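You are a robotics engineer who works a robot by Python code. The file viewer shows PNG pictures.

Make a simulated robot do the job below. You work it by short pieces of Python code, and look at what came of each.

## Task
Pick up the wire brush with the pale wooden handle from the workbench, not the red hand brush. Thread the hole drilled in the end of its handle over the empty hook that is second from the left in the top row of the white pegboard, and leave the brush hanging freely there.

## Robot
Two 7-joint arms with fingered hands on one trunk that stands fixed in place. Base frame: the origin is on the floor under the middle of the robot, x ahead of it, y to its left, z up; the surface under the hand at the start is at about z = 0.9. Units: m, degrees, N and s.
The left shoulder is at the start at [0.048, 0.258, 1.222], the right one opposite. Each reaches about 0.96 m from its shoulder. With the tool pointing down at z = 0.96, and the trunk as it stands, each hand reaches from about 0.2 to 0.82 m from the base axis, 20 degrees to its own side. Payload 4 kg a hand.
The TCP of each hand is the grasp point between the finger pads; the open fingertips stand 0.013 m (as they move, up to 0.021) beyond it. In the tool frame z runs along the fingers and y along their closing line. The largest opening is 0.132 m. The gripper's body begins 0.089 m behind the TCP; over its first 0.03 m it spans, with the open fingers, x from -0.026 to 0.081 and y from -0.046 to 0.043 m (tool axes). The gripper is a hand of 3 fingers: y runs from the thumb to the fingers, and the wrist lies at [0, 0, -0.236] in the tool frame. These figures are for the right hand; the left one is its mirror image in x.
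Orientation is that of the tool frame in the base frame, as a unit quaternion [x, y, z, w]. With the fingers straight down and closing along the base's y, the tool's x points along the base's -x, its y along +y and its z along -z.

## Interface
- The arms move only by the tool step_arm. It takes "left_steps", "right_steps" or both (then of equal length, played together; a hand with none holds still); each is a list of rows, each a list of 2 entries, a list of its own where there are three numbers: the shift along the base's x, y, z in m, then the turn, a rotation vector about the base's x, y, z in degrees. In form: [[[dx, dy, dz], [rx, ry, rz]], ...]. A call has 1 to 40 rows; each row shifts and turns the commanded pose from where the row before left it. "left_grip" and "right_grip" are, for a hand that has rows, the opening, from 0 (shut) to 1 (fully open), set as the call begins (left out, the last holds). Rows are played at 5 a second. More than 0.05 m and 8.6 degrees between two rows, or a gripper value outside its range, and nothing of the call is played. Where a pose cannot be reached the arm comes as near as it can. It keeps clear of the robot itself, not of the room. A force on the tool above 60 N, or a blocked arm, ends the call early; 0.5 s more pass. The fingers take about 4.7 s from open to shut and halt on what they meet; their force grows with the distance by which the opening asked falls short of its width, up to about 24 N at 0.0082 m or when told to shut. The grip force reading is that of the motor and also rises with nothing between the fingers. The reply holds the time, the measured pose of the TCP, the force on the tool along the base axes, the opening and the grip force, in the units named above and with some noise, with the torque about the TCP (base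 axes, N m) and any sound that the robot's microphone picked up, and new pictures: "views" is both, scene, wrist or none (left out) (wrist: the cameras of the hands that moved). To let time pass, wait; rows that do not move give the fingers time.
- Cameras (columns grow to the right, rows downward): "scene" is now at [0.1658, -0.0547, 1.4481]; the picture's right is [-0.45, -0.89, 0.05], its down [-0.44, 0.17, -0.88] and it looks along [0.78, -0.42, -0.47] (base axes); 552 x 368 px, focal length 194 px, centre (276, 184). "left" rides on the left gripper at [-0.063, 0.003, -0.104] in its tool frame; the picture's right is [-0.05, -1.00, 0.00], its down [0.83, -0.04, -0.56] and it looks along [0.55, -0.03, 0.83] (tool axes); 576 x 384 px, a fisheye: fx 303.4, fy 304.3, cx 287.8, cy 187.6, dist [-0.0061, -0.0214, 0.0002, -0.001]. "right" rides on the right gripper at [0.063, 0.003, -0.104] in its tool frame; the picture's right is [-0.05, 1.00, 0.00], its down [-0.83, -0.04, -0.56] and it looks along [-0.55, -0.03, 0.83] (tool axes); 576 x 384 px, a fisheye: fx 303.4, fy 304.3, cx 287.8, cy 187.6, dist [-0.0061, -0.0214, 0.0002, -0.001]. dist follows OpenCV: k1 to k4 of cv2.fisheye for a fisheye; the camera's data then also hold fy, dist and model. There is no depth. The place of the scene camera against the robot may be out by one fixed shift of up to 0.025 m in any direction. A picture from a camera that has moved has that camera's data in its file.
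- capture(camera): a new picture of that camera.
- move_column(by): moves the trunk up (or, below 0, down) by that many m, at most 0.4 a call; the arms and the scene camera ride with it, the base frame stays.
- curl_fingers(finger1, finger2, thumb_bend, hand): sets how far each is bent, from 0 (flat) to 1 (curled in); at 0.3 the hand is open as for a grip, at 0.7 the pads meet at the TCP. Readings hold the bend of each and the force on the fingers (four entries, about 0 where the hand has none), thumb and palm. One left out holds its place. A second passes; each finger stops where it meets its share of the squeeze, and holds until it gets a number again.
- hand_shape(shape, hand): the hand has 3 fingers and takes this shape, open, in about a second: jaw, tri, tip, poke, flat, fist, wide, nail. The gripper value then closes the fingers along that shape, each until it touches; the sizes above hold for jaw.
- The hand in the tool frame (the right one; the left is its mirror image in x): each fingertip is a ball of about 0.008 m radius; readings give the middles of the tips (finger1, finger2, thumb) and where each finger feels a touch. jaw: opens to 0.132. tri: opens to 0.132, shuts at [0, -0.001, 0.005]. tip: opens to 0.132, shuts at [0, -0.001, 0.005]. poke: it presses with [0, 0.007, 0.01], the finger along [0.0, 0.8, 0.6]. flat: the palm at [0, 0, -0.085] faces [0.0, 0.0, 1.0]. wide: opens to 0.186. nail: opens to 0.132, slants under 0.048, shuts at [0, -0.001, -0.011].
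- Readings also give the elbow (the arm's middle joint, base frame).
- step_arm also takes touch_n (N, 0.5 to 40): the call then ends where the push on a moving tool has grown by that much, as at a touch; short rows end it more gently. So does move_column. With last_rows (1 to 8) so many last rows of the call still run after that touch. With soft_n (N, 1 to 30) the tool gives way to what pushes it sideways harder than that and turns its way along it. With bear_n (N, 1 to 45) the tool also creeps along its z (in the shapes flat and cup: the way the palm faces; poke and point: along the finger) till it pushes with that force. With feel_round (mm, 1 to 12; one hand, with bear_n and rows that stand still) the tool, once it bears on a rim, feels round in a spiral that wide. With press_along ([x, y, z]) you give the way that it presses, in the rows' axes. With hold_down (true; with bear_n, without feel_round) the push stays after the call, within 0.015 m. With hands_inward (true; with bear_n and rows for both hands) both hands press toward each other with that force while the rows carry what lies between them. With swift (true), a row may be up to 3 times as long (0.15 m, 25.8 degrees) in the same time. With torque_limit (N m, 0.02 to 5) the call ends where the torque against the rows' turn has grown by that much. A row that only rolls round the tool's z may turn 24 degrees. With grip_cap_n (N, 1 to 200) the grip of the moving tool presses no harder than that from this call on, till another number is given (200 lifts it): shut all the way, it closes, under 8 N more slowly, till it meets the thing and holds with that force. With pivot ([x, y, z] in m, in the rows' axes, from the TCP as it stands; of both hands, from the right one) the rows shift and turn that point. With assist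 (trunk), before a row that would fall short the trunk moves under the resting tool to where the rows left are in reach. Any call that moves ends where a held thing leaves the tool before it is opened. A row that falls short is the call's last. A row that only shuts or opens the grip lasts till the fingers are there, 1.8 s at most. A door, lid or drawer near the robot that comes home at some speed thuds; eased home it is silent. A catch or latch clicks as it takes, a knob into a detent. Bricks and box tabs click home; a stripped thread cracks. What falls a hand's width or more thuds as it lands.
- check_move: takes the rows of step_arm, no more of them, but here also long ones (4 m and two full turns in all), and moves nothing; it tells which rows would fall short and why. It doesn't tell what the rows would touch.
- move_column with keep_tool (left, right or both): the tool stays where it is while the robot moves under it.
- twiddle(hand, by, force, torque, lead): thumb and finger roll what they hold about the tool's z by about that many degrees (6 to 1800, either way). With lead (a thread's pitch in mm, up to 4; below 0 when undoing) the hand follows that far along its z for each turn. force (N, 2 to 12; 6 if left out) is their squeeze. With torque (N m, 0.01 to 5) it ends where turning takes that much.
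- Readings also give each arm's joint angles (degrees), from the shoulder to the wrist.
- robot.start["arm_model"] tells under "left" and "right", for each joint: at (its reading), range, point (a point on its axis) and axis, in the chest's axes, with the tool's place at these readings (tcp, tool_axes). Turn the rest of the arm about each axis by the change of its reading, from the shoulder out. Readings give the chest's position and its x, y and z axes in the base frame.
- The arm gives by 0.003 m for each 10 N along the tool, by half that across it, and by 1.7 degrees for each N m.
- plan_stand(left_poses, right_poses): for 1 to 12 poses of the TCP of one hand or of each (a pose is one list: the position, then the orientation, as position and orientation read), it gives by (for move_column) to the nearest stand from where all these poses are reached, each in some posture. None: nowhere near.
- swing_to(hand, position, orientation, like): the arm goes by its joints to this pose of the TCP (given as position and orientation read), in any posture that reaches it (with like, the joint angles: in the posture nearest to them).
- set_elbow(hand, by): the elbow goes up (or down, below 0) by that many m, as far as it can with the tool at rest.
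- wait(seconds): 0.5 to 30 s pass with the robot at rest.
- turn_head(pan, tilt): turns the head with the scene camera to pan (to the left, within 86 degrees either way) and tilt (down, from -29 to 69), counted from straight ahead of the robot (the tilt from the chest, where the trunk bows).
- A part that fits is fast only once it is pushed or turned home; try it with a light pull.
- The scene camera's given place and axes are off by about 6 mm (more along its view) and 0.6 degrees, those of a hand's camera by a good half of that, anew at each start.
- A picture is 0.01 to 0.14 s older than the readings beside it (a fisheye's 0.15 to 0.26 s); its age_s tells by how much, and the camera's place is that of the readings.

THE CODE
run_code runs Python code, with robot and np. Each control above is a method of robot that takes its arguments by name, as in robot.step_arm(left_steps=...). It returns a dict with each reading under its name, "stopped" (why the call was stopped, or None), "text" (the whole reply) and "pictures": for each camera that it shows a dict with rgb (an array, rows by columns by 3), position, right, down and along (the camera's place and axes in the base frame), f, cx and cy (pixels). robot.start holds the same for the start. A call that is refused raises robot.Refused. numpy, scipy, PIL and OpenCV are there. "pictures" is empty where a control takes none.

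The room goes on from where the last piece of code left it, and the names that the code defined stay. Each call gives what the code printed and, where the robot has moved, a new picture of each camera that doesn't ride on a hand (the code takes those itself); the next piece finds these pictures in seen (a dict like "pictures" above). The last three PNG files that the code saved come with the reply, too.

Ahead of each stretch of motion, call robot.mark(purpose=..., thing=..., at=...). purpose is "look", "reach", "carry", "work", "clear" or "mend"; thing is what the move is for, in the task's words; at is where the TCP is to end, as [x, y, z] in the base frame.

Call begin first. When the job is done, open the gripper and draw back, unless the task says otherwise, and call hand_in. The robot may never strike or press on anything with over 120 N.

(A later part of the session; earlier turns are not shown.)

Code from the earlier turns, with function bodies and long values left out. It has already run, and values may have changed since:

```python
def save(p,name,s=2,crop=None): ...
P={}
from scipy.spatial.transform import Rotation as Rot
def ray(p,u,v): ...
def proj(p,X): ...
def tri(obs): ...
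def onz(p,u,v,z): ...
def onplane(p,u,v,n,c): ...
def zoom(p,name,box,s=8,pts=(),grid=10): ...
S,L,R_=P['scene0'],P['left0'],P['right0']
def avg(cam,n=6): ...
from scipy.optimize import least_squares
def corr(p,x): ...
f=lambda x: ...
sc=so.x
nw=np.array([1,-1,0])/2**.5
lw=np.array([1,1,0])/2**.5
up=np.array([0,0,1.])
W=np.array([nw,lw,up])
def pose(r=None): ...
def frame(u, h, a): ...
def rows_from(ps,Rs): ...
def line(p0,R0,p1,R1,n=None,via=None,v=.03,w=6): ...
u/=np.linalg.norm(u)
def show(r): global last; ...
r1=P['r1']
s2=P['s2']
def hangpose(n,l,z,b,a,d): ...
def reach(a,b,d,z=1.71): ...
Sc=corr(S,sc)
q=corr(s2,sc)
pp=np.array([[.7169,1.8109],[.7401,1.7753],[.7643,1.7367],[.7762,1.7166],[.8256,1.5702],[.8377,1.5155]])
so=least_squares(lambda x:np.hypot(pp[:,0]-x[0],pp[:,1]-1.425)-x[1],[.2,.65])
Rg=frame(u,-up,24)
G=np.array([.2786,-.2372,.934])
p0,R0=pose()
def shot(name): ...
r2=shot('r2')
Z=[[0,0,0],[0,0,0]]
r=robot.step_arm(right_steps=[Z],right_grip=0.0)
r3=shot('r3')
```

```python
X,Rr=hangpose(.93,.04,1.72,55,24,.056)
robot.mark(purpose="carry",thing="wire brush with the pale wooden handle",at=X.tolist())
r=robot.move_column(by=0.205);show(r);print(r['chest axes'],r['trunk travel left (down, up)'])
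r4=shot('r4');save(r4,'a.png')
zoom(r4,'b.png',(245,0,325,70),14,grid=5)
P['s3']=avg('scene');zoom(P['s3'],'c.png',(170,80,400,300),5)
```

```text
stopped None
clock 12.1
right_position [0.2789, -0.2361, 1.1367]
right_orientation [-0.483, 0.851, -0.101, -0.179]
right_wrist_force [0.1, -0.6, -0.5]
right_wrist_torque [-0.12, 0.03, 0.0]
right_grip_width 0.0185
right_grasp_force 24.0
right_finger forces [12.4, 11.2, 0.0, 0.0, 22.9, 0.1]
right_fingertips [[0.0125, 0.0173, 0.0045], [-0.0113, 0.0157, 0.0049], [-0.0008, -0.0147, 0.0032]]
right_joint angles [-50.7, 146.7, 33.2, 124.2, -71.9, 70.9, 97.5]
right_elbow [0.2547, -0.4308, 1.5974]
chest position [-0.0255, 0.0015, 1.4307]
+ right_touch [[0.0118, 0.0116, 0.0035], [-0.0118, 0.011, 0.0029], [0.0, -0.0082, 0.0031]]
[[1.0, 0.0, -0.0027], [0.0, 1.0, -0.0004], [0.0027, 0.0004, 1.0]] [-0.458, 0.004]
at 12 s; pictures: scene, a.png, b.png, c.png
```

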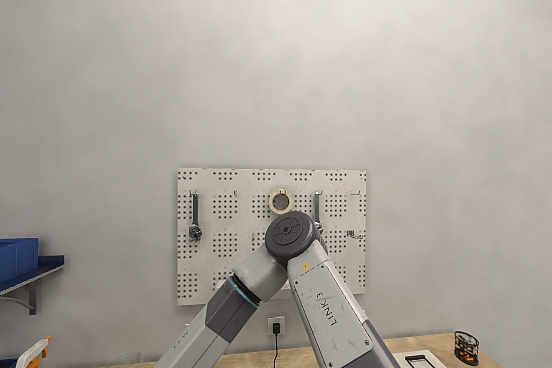

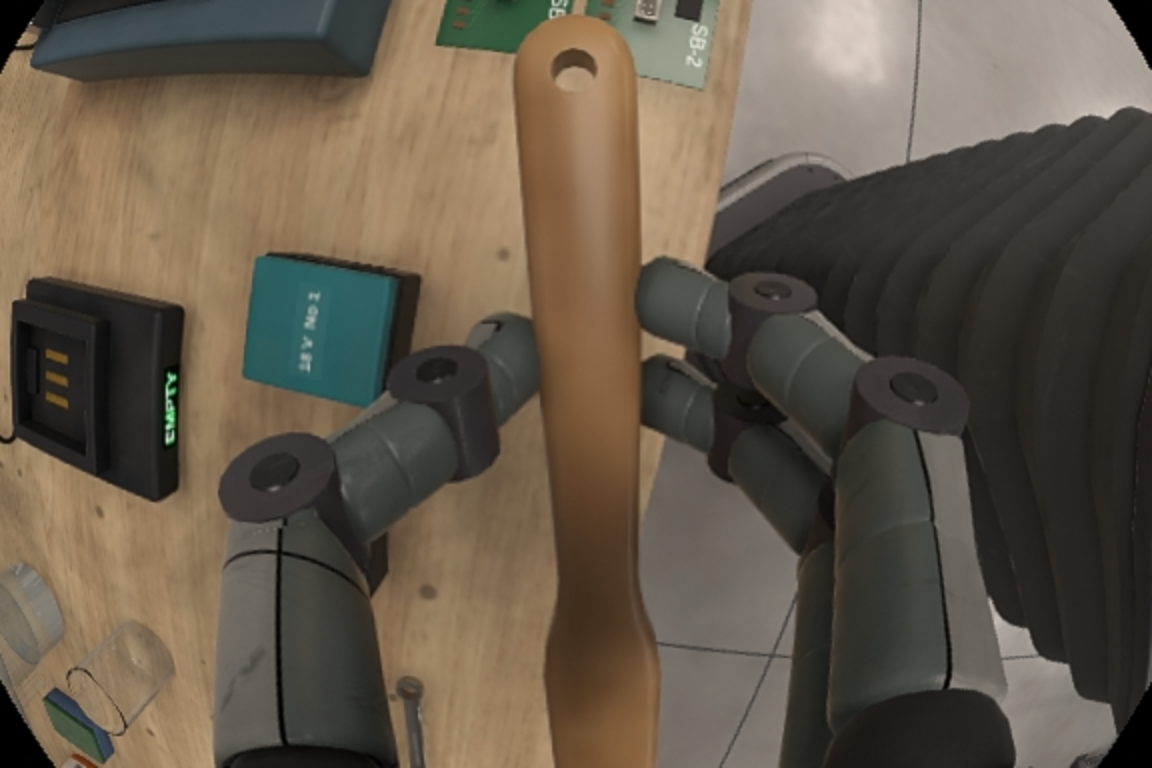

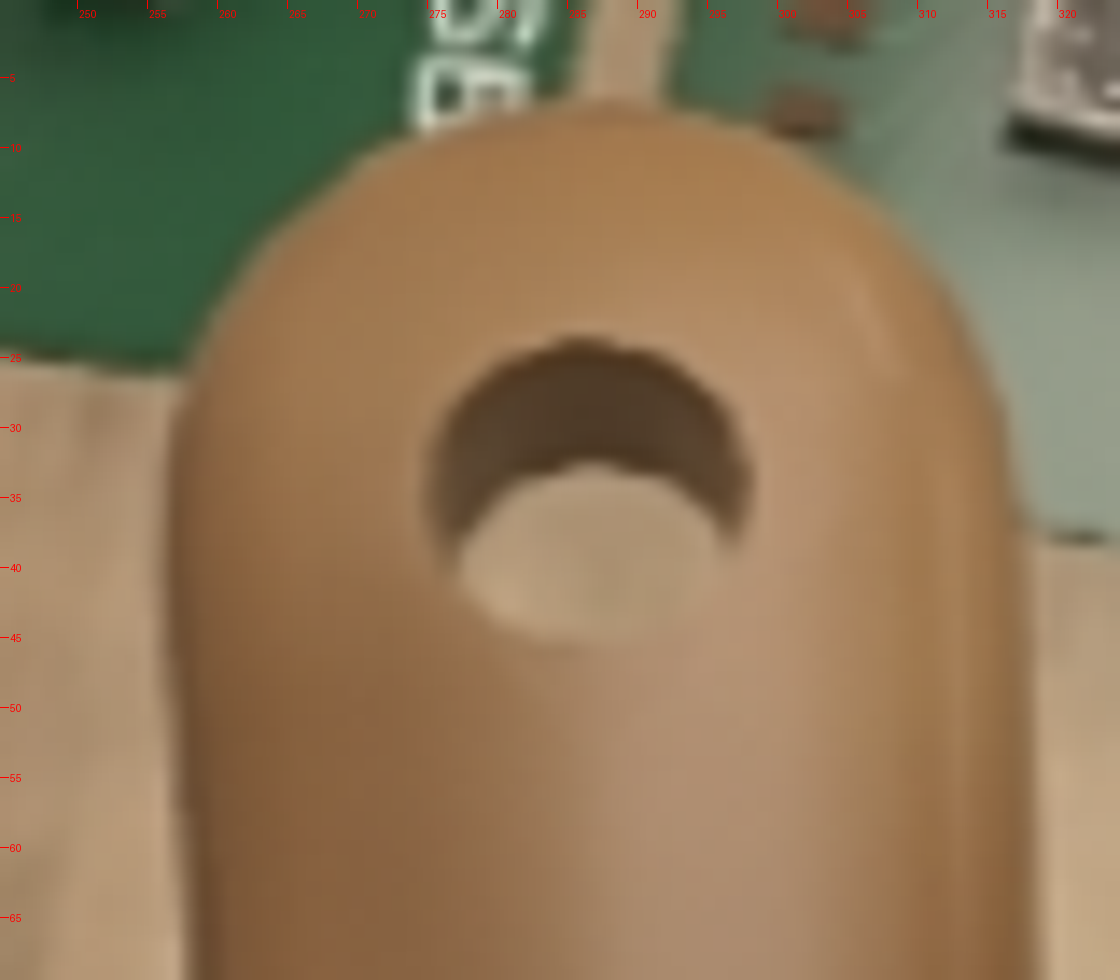

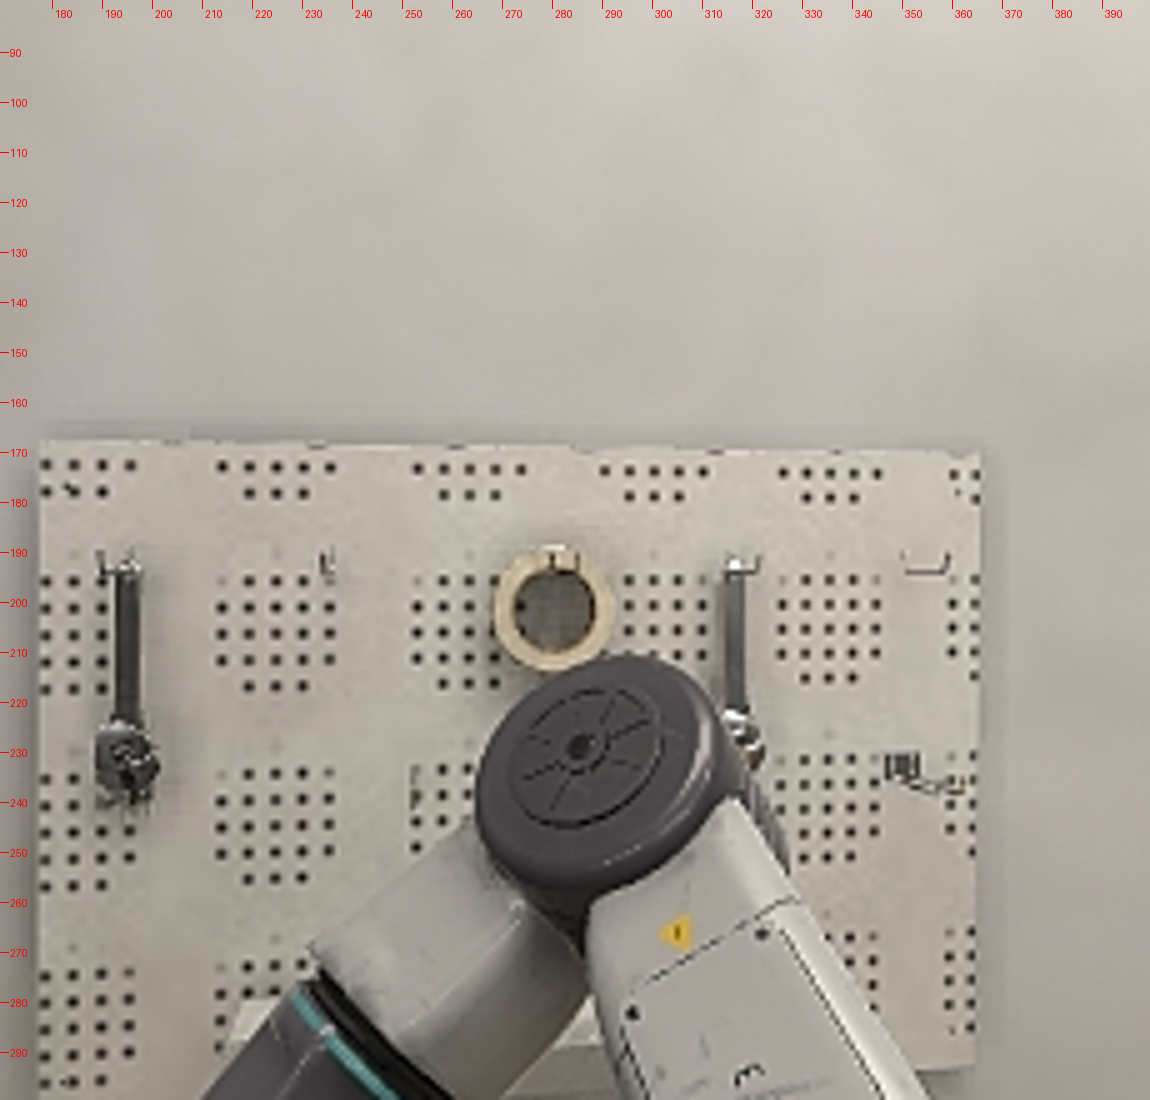

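```python
s3=P['s3'];q2=corr(s2,sc);q3=corr(s3,sc)
def cen(p,u,v,rad=2.5):
    g=p['rgb'].astype(float).mean(2);k=int(np.ceil(rad))+1
    for _ in range(4):
        iu,iv=int(round(u)),int(round(v));w=g[iv-k:iv+k+1,iu-k:iu+k+1];yy,xx=np.mgrid[iv-k:iv+k+1,iu-k:iu+k+1]
        wt=np.clip(np.percentile(w,70)-10-w,0,None)*(np.hypot(xx-u,yy-v)<=rad);u=(wt*xx).sum()/wt.sum();v=(wt*yy).sum()/wt.sum()
    return u,v
for a_,b_ in [((251.7,104.8),(235.5,173)),((228.7,101.8),(214,172.8)),((249,135.3),(235.5,200.8)),((270.3,107.3),(253,173.2)),((367.5,120.3),(345,174.2))]:
    X,e=tri([(q2,*cen(s2,*a_)),(q3,*cen(s3,*b_))]);print(W@X,e)
X,e=tri([(q2,250.4,117.7),(q3,234,190)]);print('tip',W@X,e)
X,e=tri([(q2,382.7,134.8),(q3,359.2,190.2)]);print('tip5',W@X,e)
X,e=tri([(q2,381,139.3),(q3,358.3,193.8)]);print('bend5',W@X,e)
p0,R0=pose()
X1,R1=hangpose(.84,.04,1.72,35,20,.056)
print(W@p0,W@X1,np.degrees((R1*R0.inv()).magnitude()))
rows=line(p0,R0,X1,R1,n=26)
print(robot.check_move(right_steps=rows)['text'])
```

```text
[1.0298 0.0412 1.7643] [array([-0., -0.]), array([0., 0.])]
[1.0301 0.1385 1.7643] [array([-0., -0.]), array([0., 0.])]
[1.0323 0.0416 1.6343] [array([-0., -0.]), array([0., 0.])]
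[ 1.03   -0.0397  1.7643] [array([-0., -0.]), array([0., 0.])]
[ 1.0301 -0.4941  1.764 ] [array([-0.1, -0. ]), array([0.1, 0. ])]
tip [0.9417 0.0396 1.6885] [array([-0.1, -0. ]), array([0.1, 0. ])]
tip5 [ 0.9463 -0.5214  1.6878] [array([-0.2, -0. ]), array([0.1, 0. ])]
bend5 [ 0.9575 -0.5237  1.6708] [array([-0.2, -0.1]), array([0.2, 0.1])]
[0.3642 0.0303 1.1367] [0.8079 0.04   1.6741] 89.36933518809349
every row is in reach
right fingertips at the last pose, as now bent (base frame): [[0.592, -0.559, 1.687], [0.589, -0.555, 1.664], [0.612, -0.534, 1.676]]
at 12 s; pictures: scene
```

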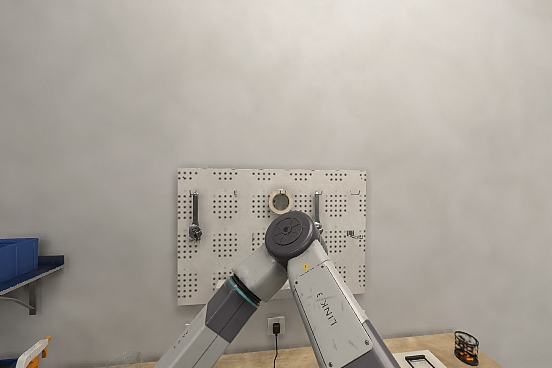

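```python
X1,R1=hangpose(.89,-.035,1.75,48,20,.056)
rows=line(p0,R0,X1,R1,n=28)
c=robot.check_move(right_steps=rows)['text'];print(c)
if c.startswith('every'):
    robot.mark(purpose="carry",thing="wire brush to the empty hook second from the left in the top row",at=hangpose(.935,.041,1.705,55,20,.056)[0].tolist())
    r=robot.step_arm(right_steps=rows);show(r)
    r5=shot('r5');save(r5,'a.png')
    zoom(r5,'b.png',(245,0,325,70),14,grid=5)
    uv=proj(r5,W.T@[.97,.041,1.675]).astype(int);print(uv)
    zoom(r5,'c.png',(uv[0]-50,0,uv[0]+50,100),11,grid=5)
```

```text
every row is in reach
right fingertips at the last pose, as now bent (base frame): [[0.569, -0.643, 1.723], [0.562, -0.635, 1.702], [0.587, -0.615, 1.713]]
stopped None
clock 18.8
right_position [0.5743, -0.6257, 1.715]
right_orientation [0.791, -0.328, 0.477, 0.198]
right_wrist_force [-0.3, -0.1, -1.1]
right_wrist_torque [-0.07, -0.09, 0.0]
right_grip_width 0.0182
right_grasp_force 23.6
right_finger forces [11.1, 11.2, 0.0, 0.0, 21.8, 0.0]
right_fingertips [[0.0125, 0.0173, 0.0045], [-0.0115, 0.0163, 0.0042], [-0.0008, -0.0147, 0.0032]]
right_joint angles [-15.5, 129.4, 41.6, 63.0, -102.6, 74.8, -50.5]
right_elbow [0.0958, -0.506, 1.6466]
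chest position [-0.027, -0.0008, 1.4324]
+ right_touch [[0.0111, 0.0117, 0.0032], [-0.0112, 0.0108, 0.0025], [-0.0002, -0.0091, 0.0032]]
+ right joints allow a turn about the tool's z of [220.0, -120.0]
[189  74]
at 19 s; pictures: scene, a.png, b.png, c.png
```

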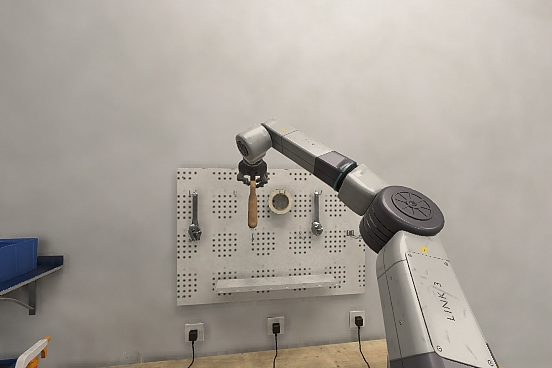

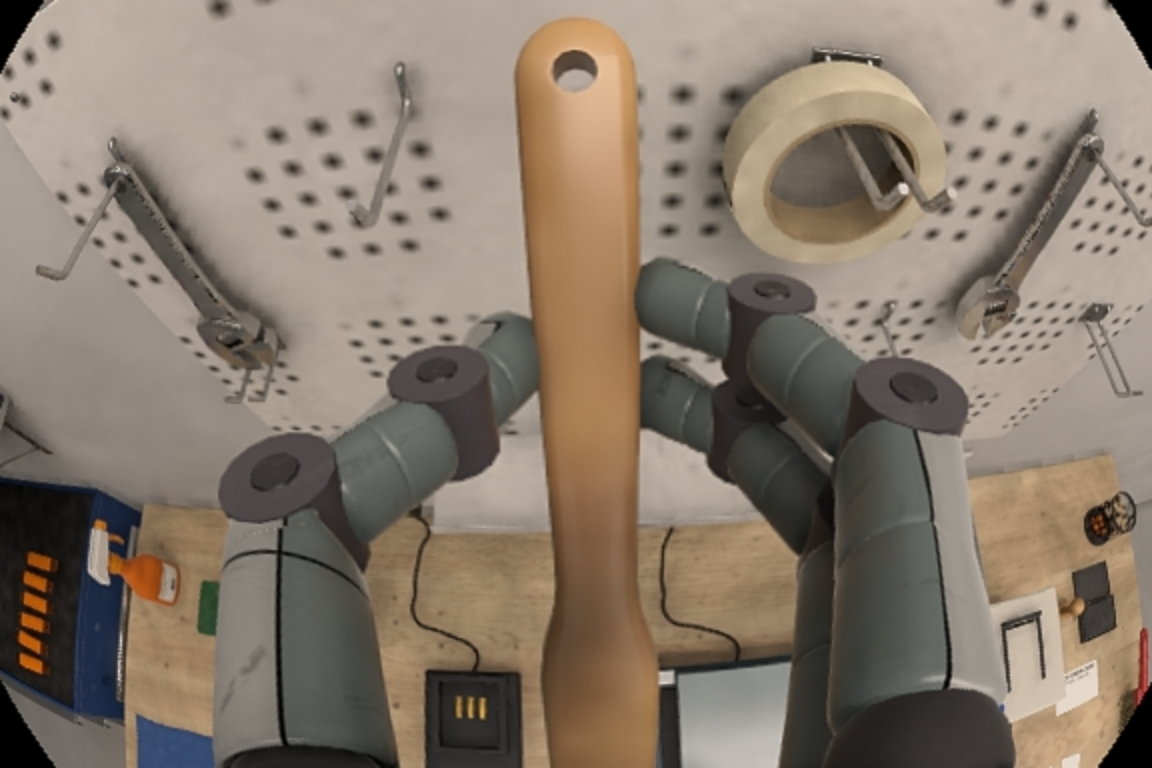

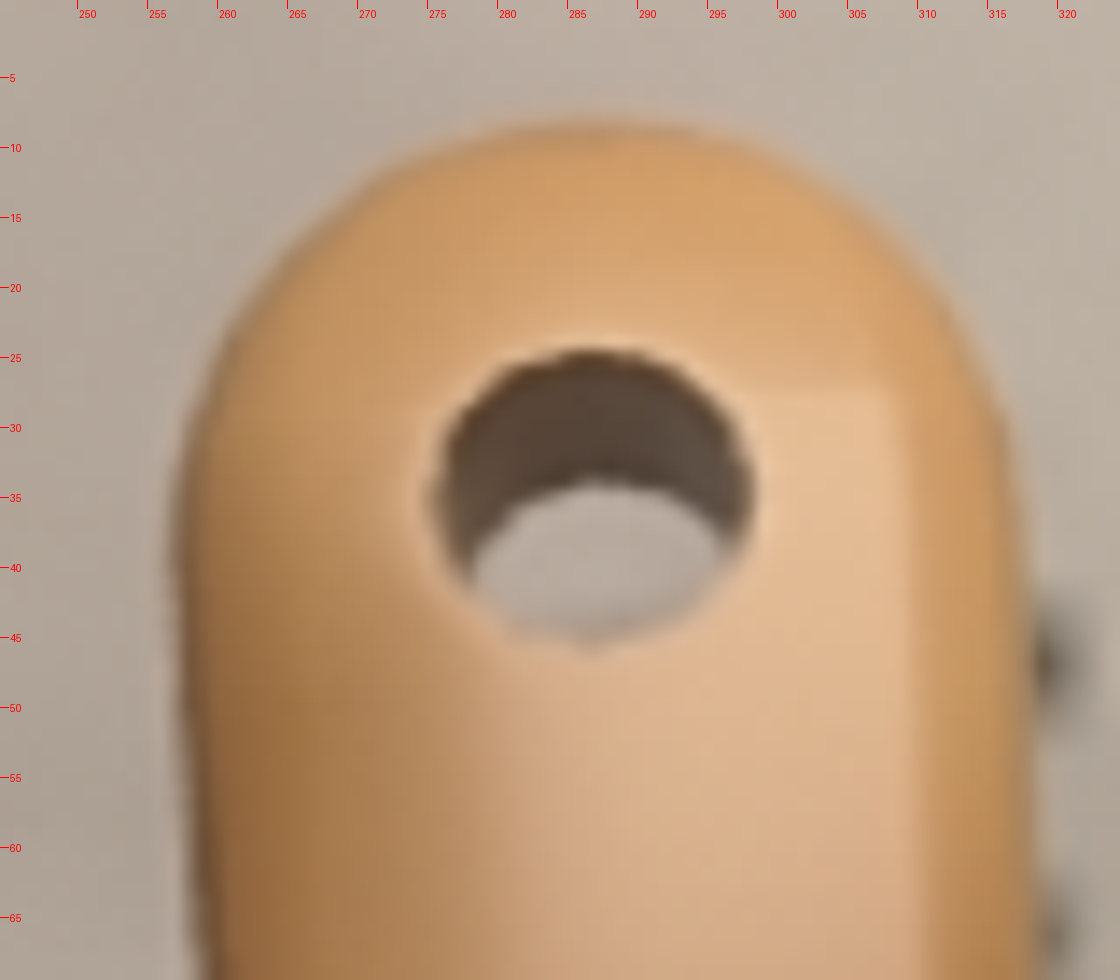

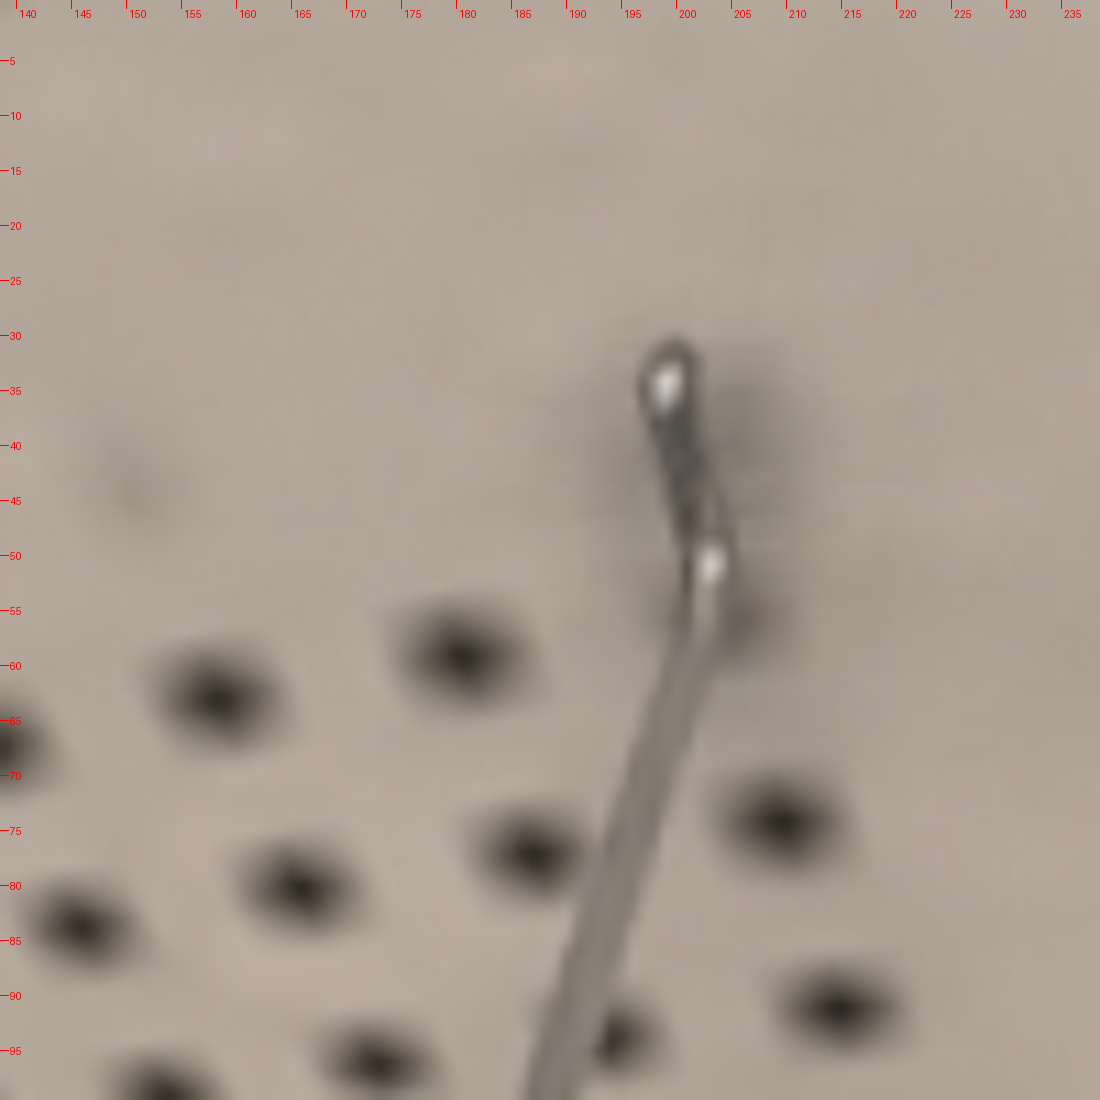

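```python
from scipy import ndimage as ndi
def blobs(p,s1_,s2_,th):
    g=p['rgb'].astype(float).mean(2);d=ndi.gaussian_filter(g,s2_)-ndi.gaussian_filter(g,s1_)
    m=(d==ndi.maximum_filter(d,5))&(d>th);m[:6]=m[-6:]=0;m[:,:6]=m[:,-6:]=0
    out=[]
    for v,u_ in zip(*np.nonzero(m)):
        du=(d[v,u_-1]-d[v,u_+1])/(2*(d[v,u_-1]-2*d[v,u_]+d[v,u_+1]));dv=(d[v-1,u_]-d[v+1,u_])/(2*(d[v-1,u_]-2*d[v,u_]+d[v+1,u_]))
        out.append((u_+du,v+dv))
    return np.array(out)
B=np.array([W@onplane(q2,*b,nw,1.03) for b in blobs(s2,.8,2,15)])
B=B[(B[:,1]>-.6)&(B[:,1]<.3)&(B[:,2]>1.18)&(B[:,2]<1.78)]
def clus(x):
    x=np.sort(x);gs=np.split(x,np.nonzero(np.diff(x)>.002)[0]+1);return np.array([np.median(g) for g in gs if len(g)>=4])
ls=clus(B[:,1]);zs=clus(B[:,2]);print(ls,np.diff(ls));print(zs,np.diff(zs))
b5=blobs(r5,1.5,4,14)
B5=np.array([W@onplane(r5,*b,nw,1.03) for b in b5])
for b,X in zip(b5,B5):
    dd=np.linalg.norm(B-X,axis=1);j=dd.argmin()
    if dd[j]<.012 and X[2]>1.5: print(b.round(1),B[j,1:],(X-B[j])[1:])
zoom(r5,'a.png',(155,75,215,130),18,grid=5)
zoom(r5,'b.png',(5,60,85,150),12,grid=5)
```

```text
[-0.5983 -0.5738 -0.4938 -0.4694 -0.4452 -0.4204 -0.3964 -0.3599 -0.339
 -0.3158 -0.2913 -0.2667 -0.2424 -0.218  -0.1367 -0.1126 -0.0883 -0.0641
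 -0.0395  0.0412  0.0657  0.09    0.1142  0.1387  0.2192  0.244   0.2684
  0.2925] [0.0245 0.08   0.0244 0.0243 0.0247 0.024  0.0366 0.0208 0.0232 0.0245
 0.0246 0.0242 0.0244 0.0813 0.0241 0.0243 0.0242 0.0246 0.0807 0.0245
 0.0243 0.0242 0.0245 0.0806 0.0248 0.0244 0.024 ]
[1.2048 1.229  1.2533 1.2779 1.3021 1.3826 1.4071 1.4313 1.4557 1.4799
 1.5382 1.5609 1.5854 1.6097 1.634  1.6585 1.6716 1.7397 1.7642] [0.0242 0.0243 0.0246 0.0242 0.0805 0.0245 0.0242 0.0245 0.0242 0.0583
 0.0228 0.0244 0.0244 0.0243 0.0245 0.0131 0.0681 0.0245]
[534.6  10.2] [-0.2915  1.7398] [-0.0045 -0.0087]
[26.5 20. ] [0.22   1.7646] [ 0.0084 -0.0073]
[14.4 28.2] [0.2444 1.7646] [ 0.0089 -0.0075]
[408.7  28.3] [-0.1568  1.6726] [0.0054 0.0017]
[418.4  28. ] [-0.1568  1.6726] [-0.0046  0.0032]
[430.1  29.3] [-0.1791  1.6742] [0.0049 0.0018]
[438.3  30.8] [-0.1791  1.6742] [-0.0046  0.0013]
[295.4  33.5] [-0.0392  1.6583] [-0.0048  0.0068]
[449.6  37.2] [-0.2016  1.6596] [0.0029 0.0101]
[200.2  39.3] [0.0406 1.6584] [0.0042 0.0106]
[319.2  46.9] [-0.0645  1.6583] [-0.0017 -0.0097]
[341.   46.9] [-0.0882  1.6587] [ 0.001  -0.0103]
[366.2  47.4] [-0.112   1.6582] [-0.0002 -0.0099]
[206.1  56.1] [0.0406 1.6584] [ 0.0032 -0.0105]
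[478.7  58.2] [-0.2429  1.6589] [-0.0027 -0.0108]
[180.6  59.3] [0.0657 1.6588] [ 0.0051 -0.01  ]
[495.   61.2] [-0.2672  1.6584] [-0.0033 -0.0105]
[158.4  63.1] [0.0903 1.6586] [ 0.0054 -0.0097]
[543.3  63.2] [-0.3554  1.6706] [ 0.0032 -0.008 ]
[509.9  64.2] [-0.2914  1.6583] [-0.0041 -0.0103]
[319.   66.3] [-0.0638  1.6344] [-0.0027 -0.0104]
[339.1  66.4] [-0.0889  1.634 ] [ 0.0018 -0.0105]
[361.3  66.5] [-0.1119  1.6286] [ 0.0016 -0.005 ]
[137.7  67.3] [0.114  1.6584] [ 0.0068 -0.0095]
[523.1  67.4] [-0.3158  1.6586] [-0.0043 -0.0108]
[57.3 70.6] [0.2223 1.6705] [0.004 0.005]
[401.  72.] [-0.1531  1.6116] [-0.0024  0.006 ]
[209.6  74.4] [0.0415 1.6339] [ 0.0044 -0.0102]
[473.6  73.6] [-0.2424  1.6336] [-0.0058 -0.0089]
[533.6  73.7] [-0.3363  1.6485] [-0.0088 -0.0068]
[186.9  77.2] [0.0654 1.634 ] [ 0.0058 -0.01  ]
[59.5 78.3] [0.2223 1.6705] [ 0.0083 -0.0069]
[502.   78.9] [-0.2912  1.6338] [-0.004  -0.0109]
[530.8  79.4] [-0.338   1.6266] [-0.0081  0.0047]
[515.5  81.1] [-0.3159  1.6342] [-0.0042 -0.011 ]
[146.   83.9] [0.1144 1.634 ] [ 0.0063 -0.01  ]
[337.3  84.2] [-0.0882  1.6099] [ 0.0012 -0.0113]
[358.8  84.3] [-0.1121  1.6098] [ 0.0013 -0.0115]
[71.  87.2] [0.2163 1.6418] [0.0058 0.0034]
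[53.7 88.8] [0.2445 1.6587] [ 0.0064 -0.0074]
[479.8  90.9] [-0.2674  1.6095] [-0.0027 -0.0114]
[362.7  93.4] [-0.1128  1.5855] [-0.0043 -0.0012]
[60.2 94.1] [0.2441 1.6343] [0.0022 0.0056]
[442.6  93.6] [-0.218   1.5856] [0.0004 0.0025]
[457.4  95.6] [-0.2426  1.5853] [0.0026 0.0012]
[77.7 98.3] [0.2176 1.6166] [0.006  0.0085]
[471.1  97.6] [-0.2666  1.5853] [ 0.0046 -0.0003]
[362.7  98.9] [-0.1128  1.5855] [-0.0056 -0.01  ]
[335.7 100.3] [-0.0888  1.5853] [ 0.0018 -0.0116]
[ 60.9 101.2] [0.2441 1.6343] [ 0.0096 -0.0061]
[187.7 101.6] [0.0899 1.5853] [-0.0087  0.0024]
[219.5 106.7] [0.0414 1.585 ] [ 0.0047 -0.011 ]
[514.8 108. ] [-0.3587  1.5729] [0.0094 0.001 ]
[ 86.6 112.1] [0.2171 1.5926] [0.0079 0.0061]
[ 70.  113.4] [0.2438 1.6097] [ 0.0101 -0.0065]
[ 76.8 122.3] [0.2441 1.5855] [ 0.0098 -0.0014]
[ 83.2 129.8] [0.244  1.5615] [0.0092 0.0054]
[119.9 152.1] [0.2091 1.5098] [ 0.0111 -0.0039]
at 19 s; pictures: a.png, b.png
```

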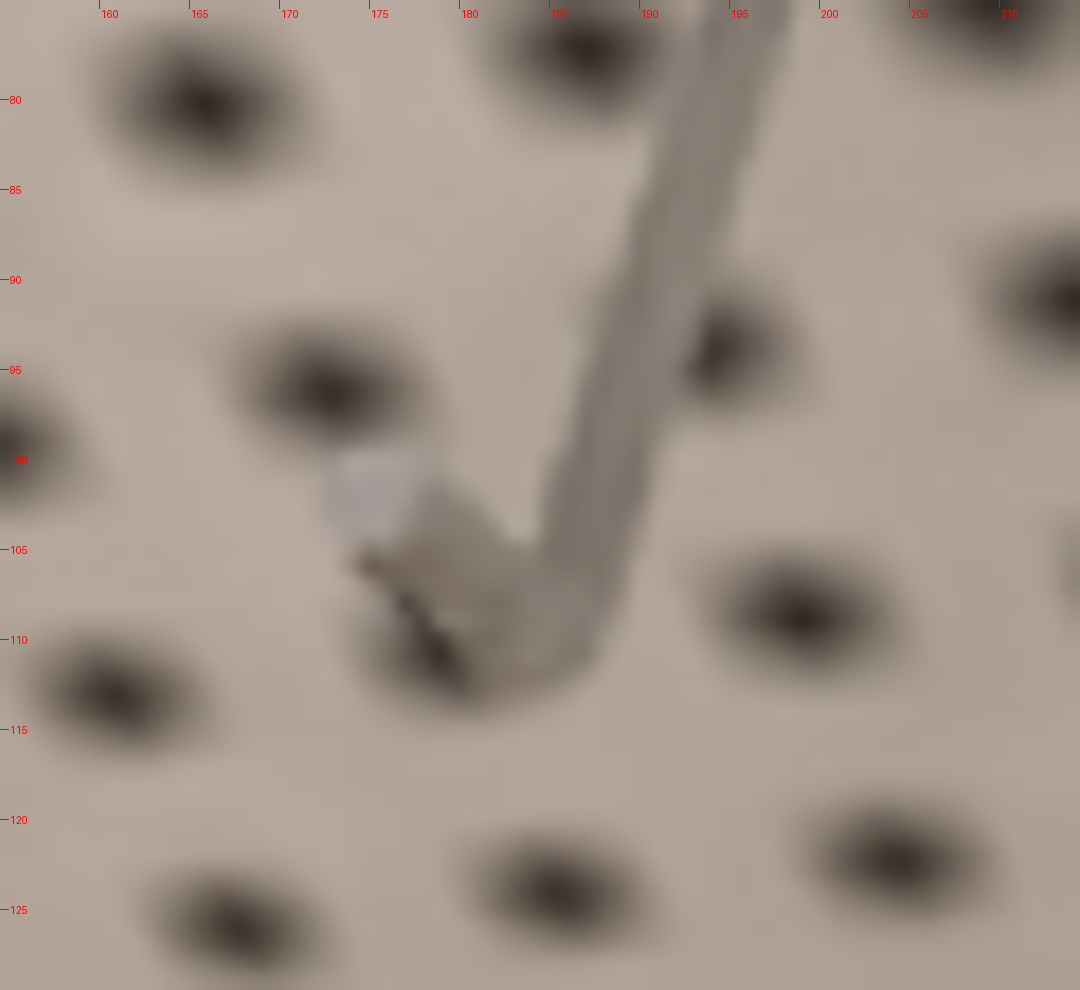

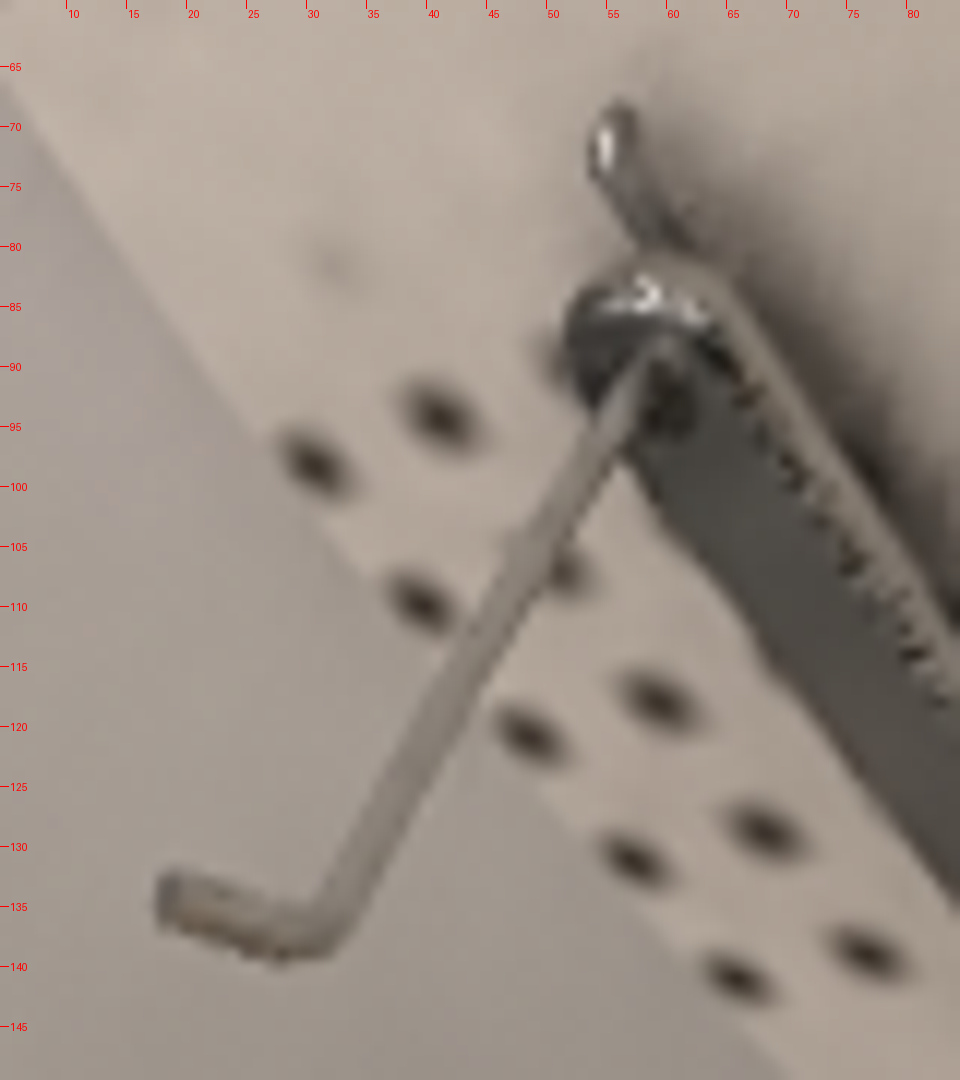

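```python
GR=np.array([[1.03,.09+.1783*i+.02437*a,1.6097+.1783*j+.02437*b] for i in range(-3,2) for j in range(-2,2) for a in range(-2,3) for b in range(-2,3) if abs(a)+abs(b)<4])
GR=GR[(GR[:,1]<.296)&(GR[:,2]<1.77)];GX=GR@W
def pnp(p,x0=None,verbose=True):
    b=blobs(p,1.5,4,10)
    x=np.zeros(6) if x0 is None else x0.copy()
    for th in [7,3,1.5,.8,.6]:
        uv=proj(corr(p,x),GX);D=np.linalg.norm(b[:,None]-uv[None],axis=2);j=D.argmin(1);ok=D.min(1)<th
        if th>2: ok&=GR[j,2]>1.55
        so=least_squares(lambda y:(proj(corr(p,y),GX[j[ok]])-b[ok]).ravel(),x,loss='soft_l1',f_scale=.3,x_scale=.01);x=so.x
    if verbose: print('pnp',ok.sum(),'rms',np.sqrt(np.mean(so.fun**2)).round(2),W@x[:3],np.degrees(x[3:]))
    return x
x5=pnp(r5,np.r_[W.T@[.007,-.002,.005],0,0,0]);c5=corr(r5,x5)
print(W@c5['position'])
for n in [1.03,1.028,1.026]: print('root',W@onplane(c5,202.9,51.5,nw,n),W@onplane(c5,199.3,34.5,nw,n),W@onplane(c5,201,43,nw,n),'h1',W@onplane(c5,55.3,72,nw,n))
for l in [.040,.041,.042]:
    print(l,[W@onplane(c5,*uv,lw,l) for uv in [(175.2,102),(183.7,112),(187.7,100),(193.8,80),(198.5,65)]])
for l in [.2195,.221]:
    print(l,[W@onplane(c5,*uv,lw,l) for uv in [(18.3,134.5),(31,138.5),(38,125),(50,103.3)]])
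```

```text
pnp 121 rms 0.14 [ 0.0066 -0.0021  0.0057] [-0.0943  0.1282 -0.0885]
[ 0.7929 -0.0402  1.8255]
root [1.03   0.0411 1.6635] [1.03   0.0399 1.6834] [1.03   0.0406 1.6737] h1 [1.03   0.2213 1.6829]
root [1.028  0.0404 1.6649] [1.028  0.0392 1.6846] [1.028  0.0399 1.6749] h1 [1.028  0.2191 1.6841]
root [1.026  0.0398 1.6662] [1.026  0.0386 1.6858] [1.026  0.0392 1.6762] h1 [1.026  0.2169 1.6853]
0.04 [array([0.9386, 0.04  , 1.6872]), array([0.9441, 0.04  , 1.6706]), array([0.9583, 0.04  , 1.669 ]), array([0.9834, 0.04  , 1.6676]), array([1.0049, 0.04  , 1.6666])]
0.041 [array([0.9404, 0.041 , 1.6854]), array([0.946 , 0.041 , 1.6686]), array([0.9603, 0.041 , 1.667 ]), array([0.9858, 0.041 , 1.6656]), array([1.0075, 0.041 , 1.6646])]
0.042 [array([0.9423, 0.042 , 1.6837]), array([0.9479, 0.042 , 1.6667]), array([0.9624, 0.042 , 1.6651]), array([0.9882, 0.042 , 1.6636]), array([1.0101, 0.042 , 1.6627])]
0.2195 [array([0.9377, 0.2195, 1.6875]), array([0.9457, 0.2195, 1.6695]), array([0.9636, 0.2195, 1.6685]), array([0.9949, 0.2195, 1.667 ])]
0.221 [array([0.9385, 0.221 , 1.6867]), array([0.9465, 0.221 , 1.6686]), array([0.9646, 0.221 , 1.6675]), array([0.9961, 0.221 , 1.6661])]
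at 19 s; pictures: none, as the robot has not moved
```

```python
def chroma(p):
    a=p['rgb'].astype(float);return a
def edge_along(p,c,nrm,span=4,sig=.7):
    t=np.arange(-span,span+.01,.1);tg=np.array([-nrm[1],nrm[0]]);a=p['rgb'].astype(float)
    prof=np.zeros((len(t),3))
    for o in (-1,0,1):
        xy=c+o*tg+t[:,None]*nrm
        for k in range(3): prof[:,k]+=ndi.map_coordinates(a[...,k],[xy[:,1],xy[:,0]],order=1,mode='nearest')/3
    g=np.linalg.norm(ndi.gaussian_filter1d(prof,sig*10,axis=0,order=1,mode='nearest'),axis=1)*10
    i=g.argmax();return c+t[i]*nrm,g[i]
def sides(p,L_,R2,vs):
    out=[]
    for v in vs:
        a,ga=edge_along(p,np.array([np.interp(v,*L_),v]),np.array([1.,0]),3);b,gb=edge_along(p,np.array([np.interp(v,*R2),v]),np.array([1.,0]),3)
        out.append((v,a[0],b[0],b[0]-a[0],ga,gb))
    return np.array(out)
print(sides(r1,([20,50,100],[265.5,268.5,272.5]),([20,50,100],[301.6,303.4,304]),[18,21,24,27,30]))
print(sides(r2,([40,65],[253.8,255.5]),([40,65],[313,314]),[35,40,45,50,55]))
print(sides(r3,([40,65],[258.5,260]),([40,65],[318,319.3]),[35,40,45,50,55]))
print(sides(r5,([40,65],[256.7,258.5]),([40,65],[317.5,319]),[35,40,45,50,55]))
for p in (r3,r4,r5): print(sides(p,([335,380],[272.5,274.5]),([335,380],[329,328.5]),[335,345,355,365,375]))
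def rim(p,c,rad,angs):
    return np.array([edge_along(p,np.array(c)+rad*np.array([np.cos(a),np.sin(a)]),np.array([np.cos(a),np.sin(a)]),2,.6)[0] for a in np.radians(angs)])
def ell(pts,c,rad):
    so=least_squares(lambda x:(np.hypot((pts[:,0]-x[0])/x[2],(pts[:,1]-x[1])/x[3])-1)*rad,[*c,rad,rad],loss='soft_l1',f_scale=.3);return so.x,np.std(so.fun)
for p,c,rad in [(r1,(283.3,18),6.3),(r2,(283,35.1),10.5),(r3,(288.3,35.3),10.5),(r5,(286.8,35),11)]:
    print(ell(rim(p,c,rad,np.arange(0,360,10)),c,rad))
print(r1['position'],r2['position'],r3['position'])
```

```text
[[ 18.     265.4    301.7     36.3     41.7227  29.6696]
 [ 21.     265.4    301.96    36.56    42.5242  27.1447]
 [ 24.     265.5    302.04    36.54    36.2689  27.472 ]
 [ 27.     266.     302.12    36.12    31.8533  27.6375]
 [ 30.     266.2    302.1     35.9     33.6049  28.5124]]
[[ 35.     254.     312.2     58.2     37.9181  23.1444]
 [ 40.     253.7    313.1     59.4     39.1119  26.9273]
 [ 45.     253.94   313.2     59.26    34.252   29.1764]
 [ 50.     254.48   313.3     58.82    33.3402  29.9511]
 [ 55.     254.62   313.5     58.88    30.1547  29.8014]]
[[ 35.     258.8    317.9     59.1     30.7495  27.8966]
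 [ 40.     258.6    318.4     59.8     32.3946  27.1227]
 [ 45.     258.6    318.46    59.86    36.7988  28.378 ]
 [ 50.     258.9    318.62    59.72    31.9965  29.6725]
 [ 55.     259.3    318.78    59.48    32.6587  30.121 ]]
[[ 35.     256.8    317.3     60.5     44.4541  22.9166]
 [ 40.     256.7    318.      61.3     46.3926  24.0779]
 [ 45.     257.16   317.9     60.74    50.5725  21.681 ]
 [ 50.     257.12   317.8     60.68    54.2469  15.4479]
 [ 55.     257.68   318.5     60.82    47.4834  25.0394]]
[[335.     271.6    329.      57.4      6.8991  14.3586]
 [345.     271.1444 329.8889  58.7444   5.9721  21.1273]
 [355.     271.7889 329.2778  57.4889   9.0535  17.7643]
 [365.     273.0333 328.7667  55.7333   6.4884  18.7716]
 [375.     273.7778 328.3556  54.5778   8.9053  16.5315]]
[[335.     271.4    330.1     58.7     39.1746  18.7852]
 [345.     272.4444 329.7889  57.3444  43.0119  20.1614]
 [355.     273.3889 329.2778  55.8889  40.2962  21.499 ]
 [365.     274.4333 328.5667  54.1333  48.2326  13.6927]
 [375.     275.5778 328.1556  52.5778  61.6597  13.7495]]
[[335.     270.2    328.8     58.6     40.1884  12.4167]
 [345.     270.5444 329.1889  58.6444  31.8662  54.3681]
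 [355.     271.4889 329.1778  57.6889  49.4613  55.8534]
 [365.     272.5333 329.0667  56.5333  42.4319  49.4946]
 [375.     273.4778 327.9556  54.4778  54.3674  30.224 ]]
(array([283.4859,  18.1596,   6.4652,   5.8234]), np.float64(0.10633988110002121))
(array([282.9697,  35.2676,  10.8347,   9.9323]), np.float64(0.1127759442058255))
(array([288.3422,  35.4849,  11.0901,  10.1543]), np.float64(0.08911145541886839))
(array([286.8985,  35.1158,  11.2881,  10.5264]), np.float64(0.10533247573975518))
[ 0.2782 -0.2266  1.1345] [ 0.2687 -0.2484  1.0551] [ 0.2689 -0.2481  1.0547]
at 19 s; pictures: none, as the robot has not moved
```

```python
def CM(p):
    return Rot.from_matrix(np.array([p['right'],p['down'],p['along']]).T).as_matrix()
TH=.0126
# brush axes in the camera frame, from the picture at the grasp, then sagged by 2.5 deg
A=onz(r3,288.5,42,.932);Bq=onz(r3,300.6,355,.932);u3=(A-Bq)/np.linalg.norm(A-Bq)
sg=np.radians(2.5);uc=CM(r3).T@(u3*np.cos(sg)+up*np.sin(sg));hc=CM(r3).T@(-up*np.cos(sg)+u3*np.sin(sg))
near_c=CM(r5).T@ray(r5,286.9,35.1)[1]*.1197
mid_c=near_c+hc*TH/2
print('far top pred',proj(r5,r5['position']+CM(r5)@(near_c+hc*TH+uc*.00425)),'far centre',proj(r5,r5['position']+CM(r5)@(near_c+hc*TH)))
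def brush(c):
    M=CM(c);return c['position']+M@mid_c,Rot.from_matrix(np.array([M@uc,np.cross(M@hc,M@uc),M@hc]).T)
def bR(b):
    b=np.radians(b);hh=nw*np.cos(b)-up*np.sin(b);uu=up*np.cos(b)+nw*np.sin(b);return Rot.from_matrix(np.array([uu,np.cross(hh,uu),hh]).T)
def state(c):
    m,Rb=brush(c);M=W@Rb.as_matrix();print('hole mid',W@m,'b',np.degrees(np.arctan2(-M[2,2],M[0,2])).round(1),'side tilt u,h',np.degrees(M[1,[0,2]]).round(1));return m,Rb
def tool_for(c,p,targets):
    # TCP poses that put the hole's middle at the given (pos, rot); starts with the present one
    m,Rb=brush(c);tp,tR=p['pose'];tp=tp+(c['position']-p['position'])
    ps=[tp];Rs=[tR]
    for X,Rt in targets:
        D=Rt*Rb.inv();ps.append(X+D.apply(tp-m));Rs.append(D*tR)
    return ps,Rs
m,Rb=state(c5)
tip=W.T@[.9386,.040,1.6872]
d=CM(r5).T@ray(r5,287.3,40.5)[1];Xc=d*((near_c@hc+TH+.007)/(d@hc))
off=Rb.inv().apply(CM(c5)@(Xc-mid_c));print(off)
Rt=bR(58);ps,Rs=tool_for(c5,r5,[(tip-Rt.apply(off),Rt)])
via=ps[1]+W.T@[-.018,0,.018]
rows=line(ps[0],Rs[0],ps[1],Rs[1],n=9,via=via)
c=robot.check_move(right_steps=rows)['text'];print(c,W@ps[1])
if c.startswith('every'):
    r=robot.step_arm(right_steps=rows);show(r)
    r6=shot('r6');save(r6,'a.png')
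    x6=pnp(r6,x5);c6=corr(r6,x6);state(c6)
    zoom(r6,'b.png',(255,5,320,65),16,grid=5,pts=[proj(c6,tip)]);print(proj(c6,tip))
```

```text
far top pred [286.9195  33.8761] far centre [287.3546  43.1729]
hole mid [ 0.8977 -0.0394  1.756 ] b 49.0 side tilt u,h [-0.3  0.3]
[0.0031 0.     0.0133]
every row is in reach
right fingertips at the last pose, as now bent (base frame): [[0.644, -0.606, 1.67], [0.635, -0.595, 1.651], [0.661, -0.578, 1.661]] [0.8814 0.0408 1.6686]
stopped None
clock 21.2
right_position [0.6485, -0.5863, 1.6634]
right_orientation [0.827, -0.34, 0.412, 0.176]
right_wrist_force [0.5, 0.4, -1.0]
right_wrist_torque [-0.07, -0.07, 0.01]
right_grip_width 0.0178
right_grasp_force 23.6
right_finger forces [10.4, 11.2, 0.1, 0.0, 20.8, 0.1]
right_fingertips [[0.0125, 0.0173, 0.0045], [-0.0115, 0.0163, 0.0042], [-0.0001, -0.016, 0.0047]]
right_joint angles [-30.7, 139.6, 44.0, 48.0, -92.2, 75.2, -51.9]
right_elbow [0.1668, -0.4593, 1.6549]
chest position [-0.0267, -0.002, 1.432]
+ right_touch [[0.0123, 0.0124, 0.004], [-0.0108, 0.0113, 0.0022], [0.0, -0.0094, 0.0042]]
+ right joints allow a turn about the tool's z of [220.0, -120.0]
pnp 128 rms 0.17 [ 0.0054 -0.0006  0.006 ] [-0.1414  0.2495 -0.0235]
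hole mid [0.9263 0.0417 1.6962] b 58.1 side tilt u,h [ 0.1 -0.3]
[290.6817  35.5556]
at 21 s; pictures: scene, a.png, b.png
```

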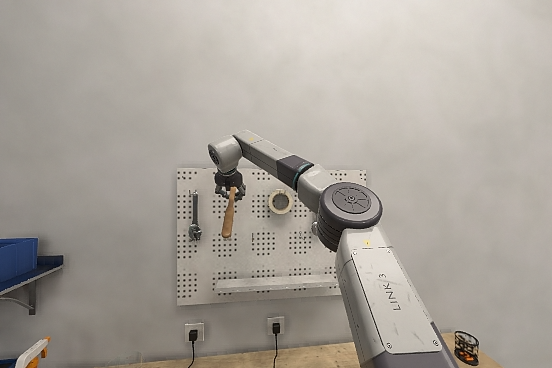

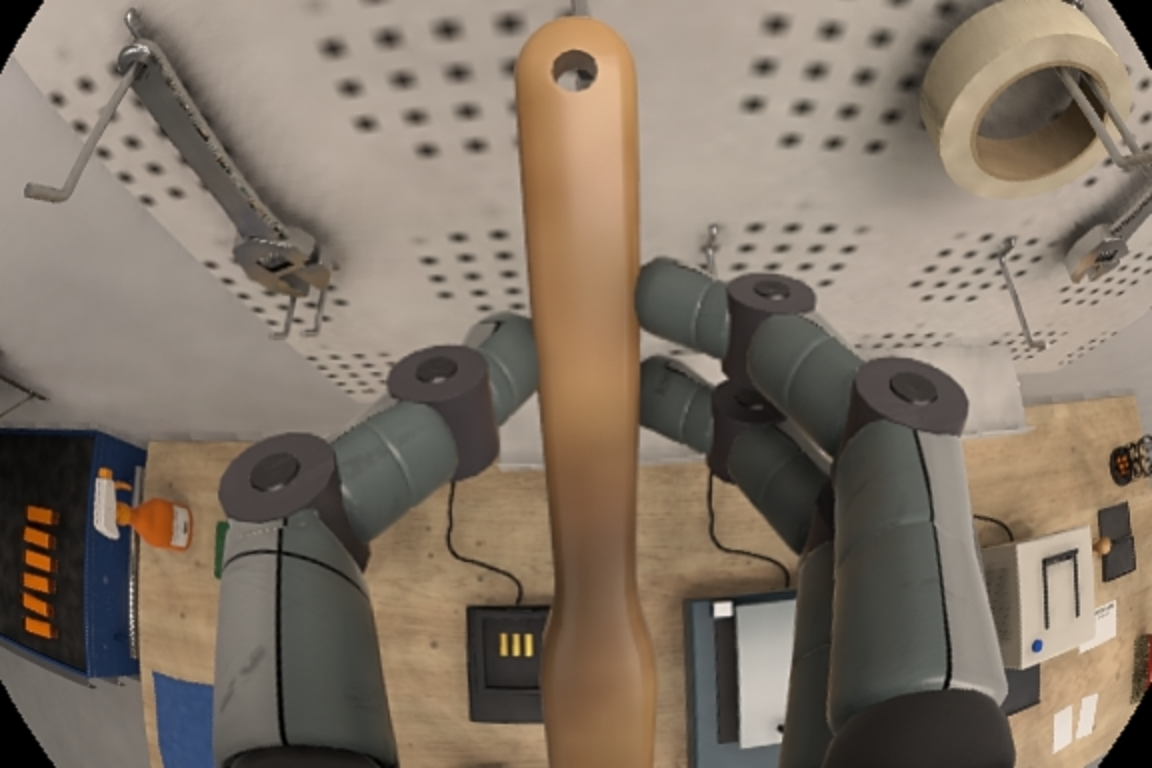

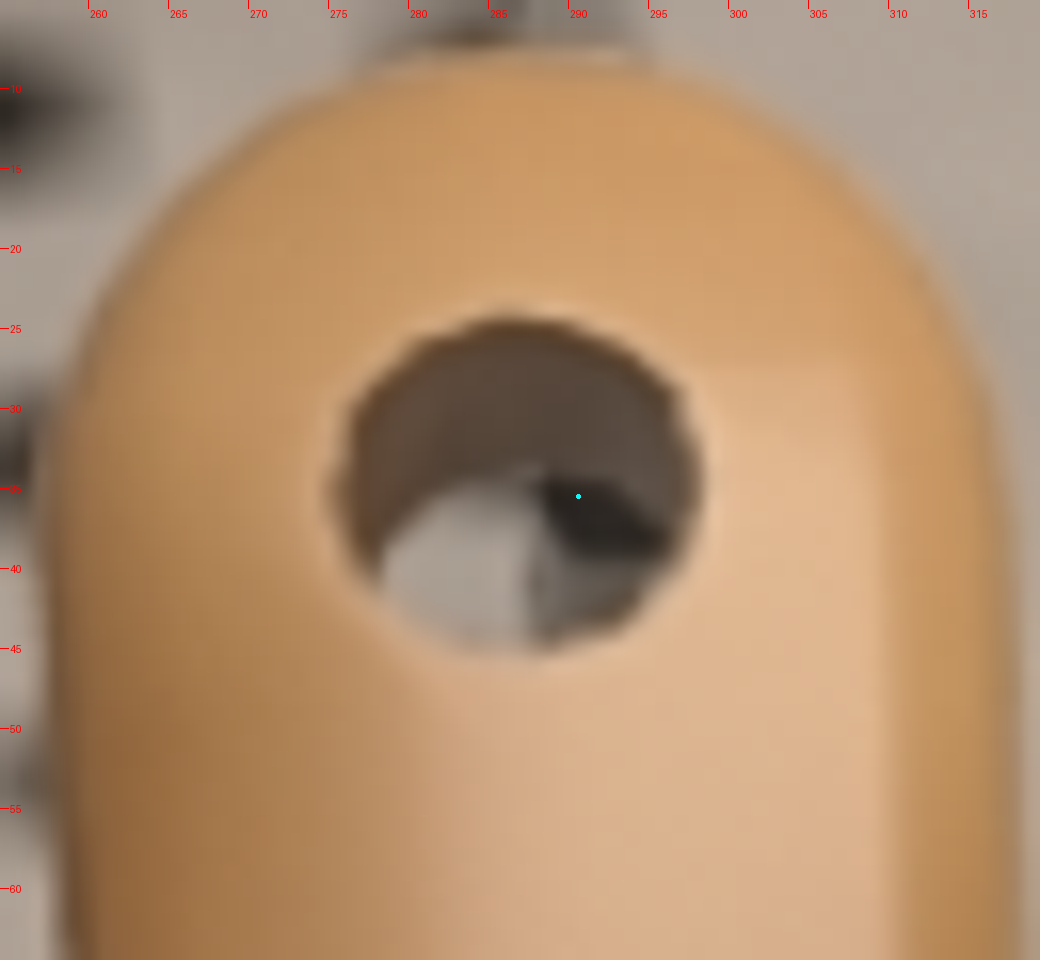

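```python
X,e=tri([(c5,175.2,102),(c6,292.2,35.6)]);print(W@X,e)
print('arm',W@onz(c6,291,3,1.6695))
zoom(r6,'a.png',(5,55,60,110),18,grid=5)
zoom(r6,'b.png',(270,0,310,50),20,grid=5)
zoom(r5,'c.png',(10,110,55,150),22,grid=5)
```

```text
[0.9374 0.0394 1.6882] [array([0. , 0.1]), array([-0. , -0.1])]
arm [0.9894 0.0382 1.6695]
at 21 s; pictures: a.png, b.png, c.png
```

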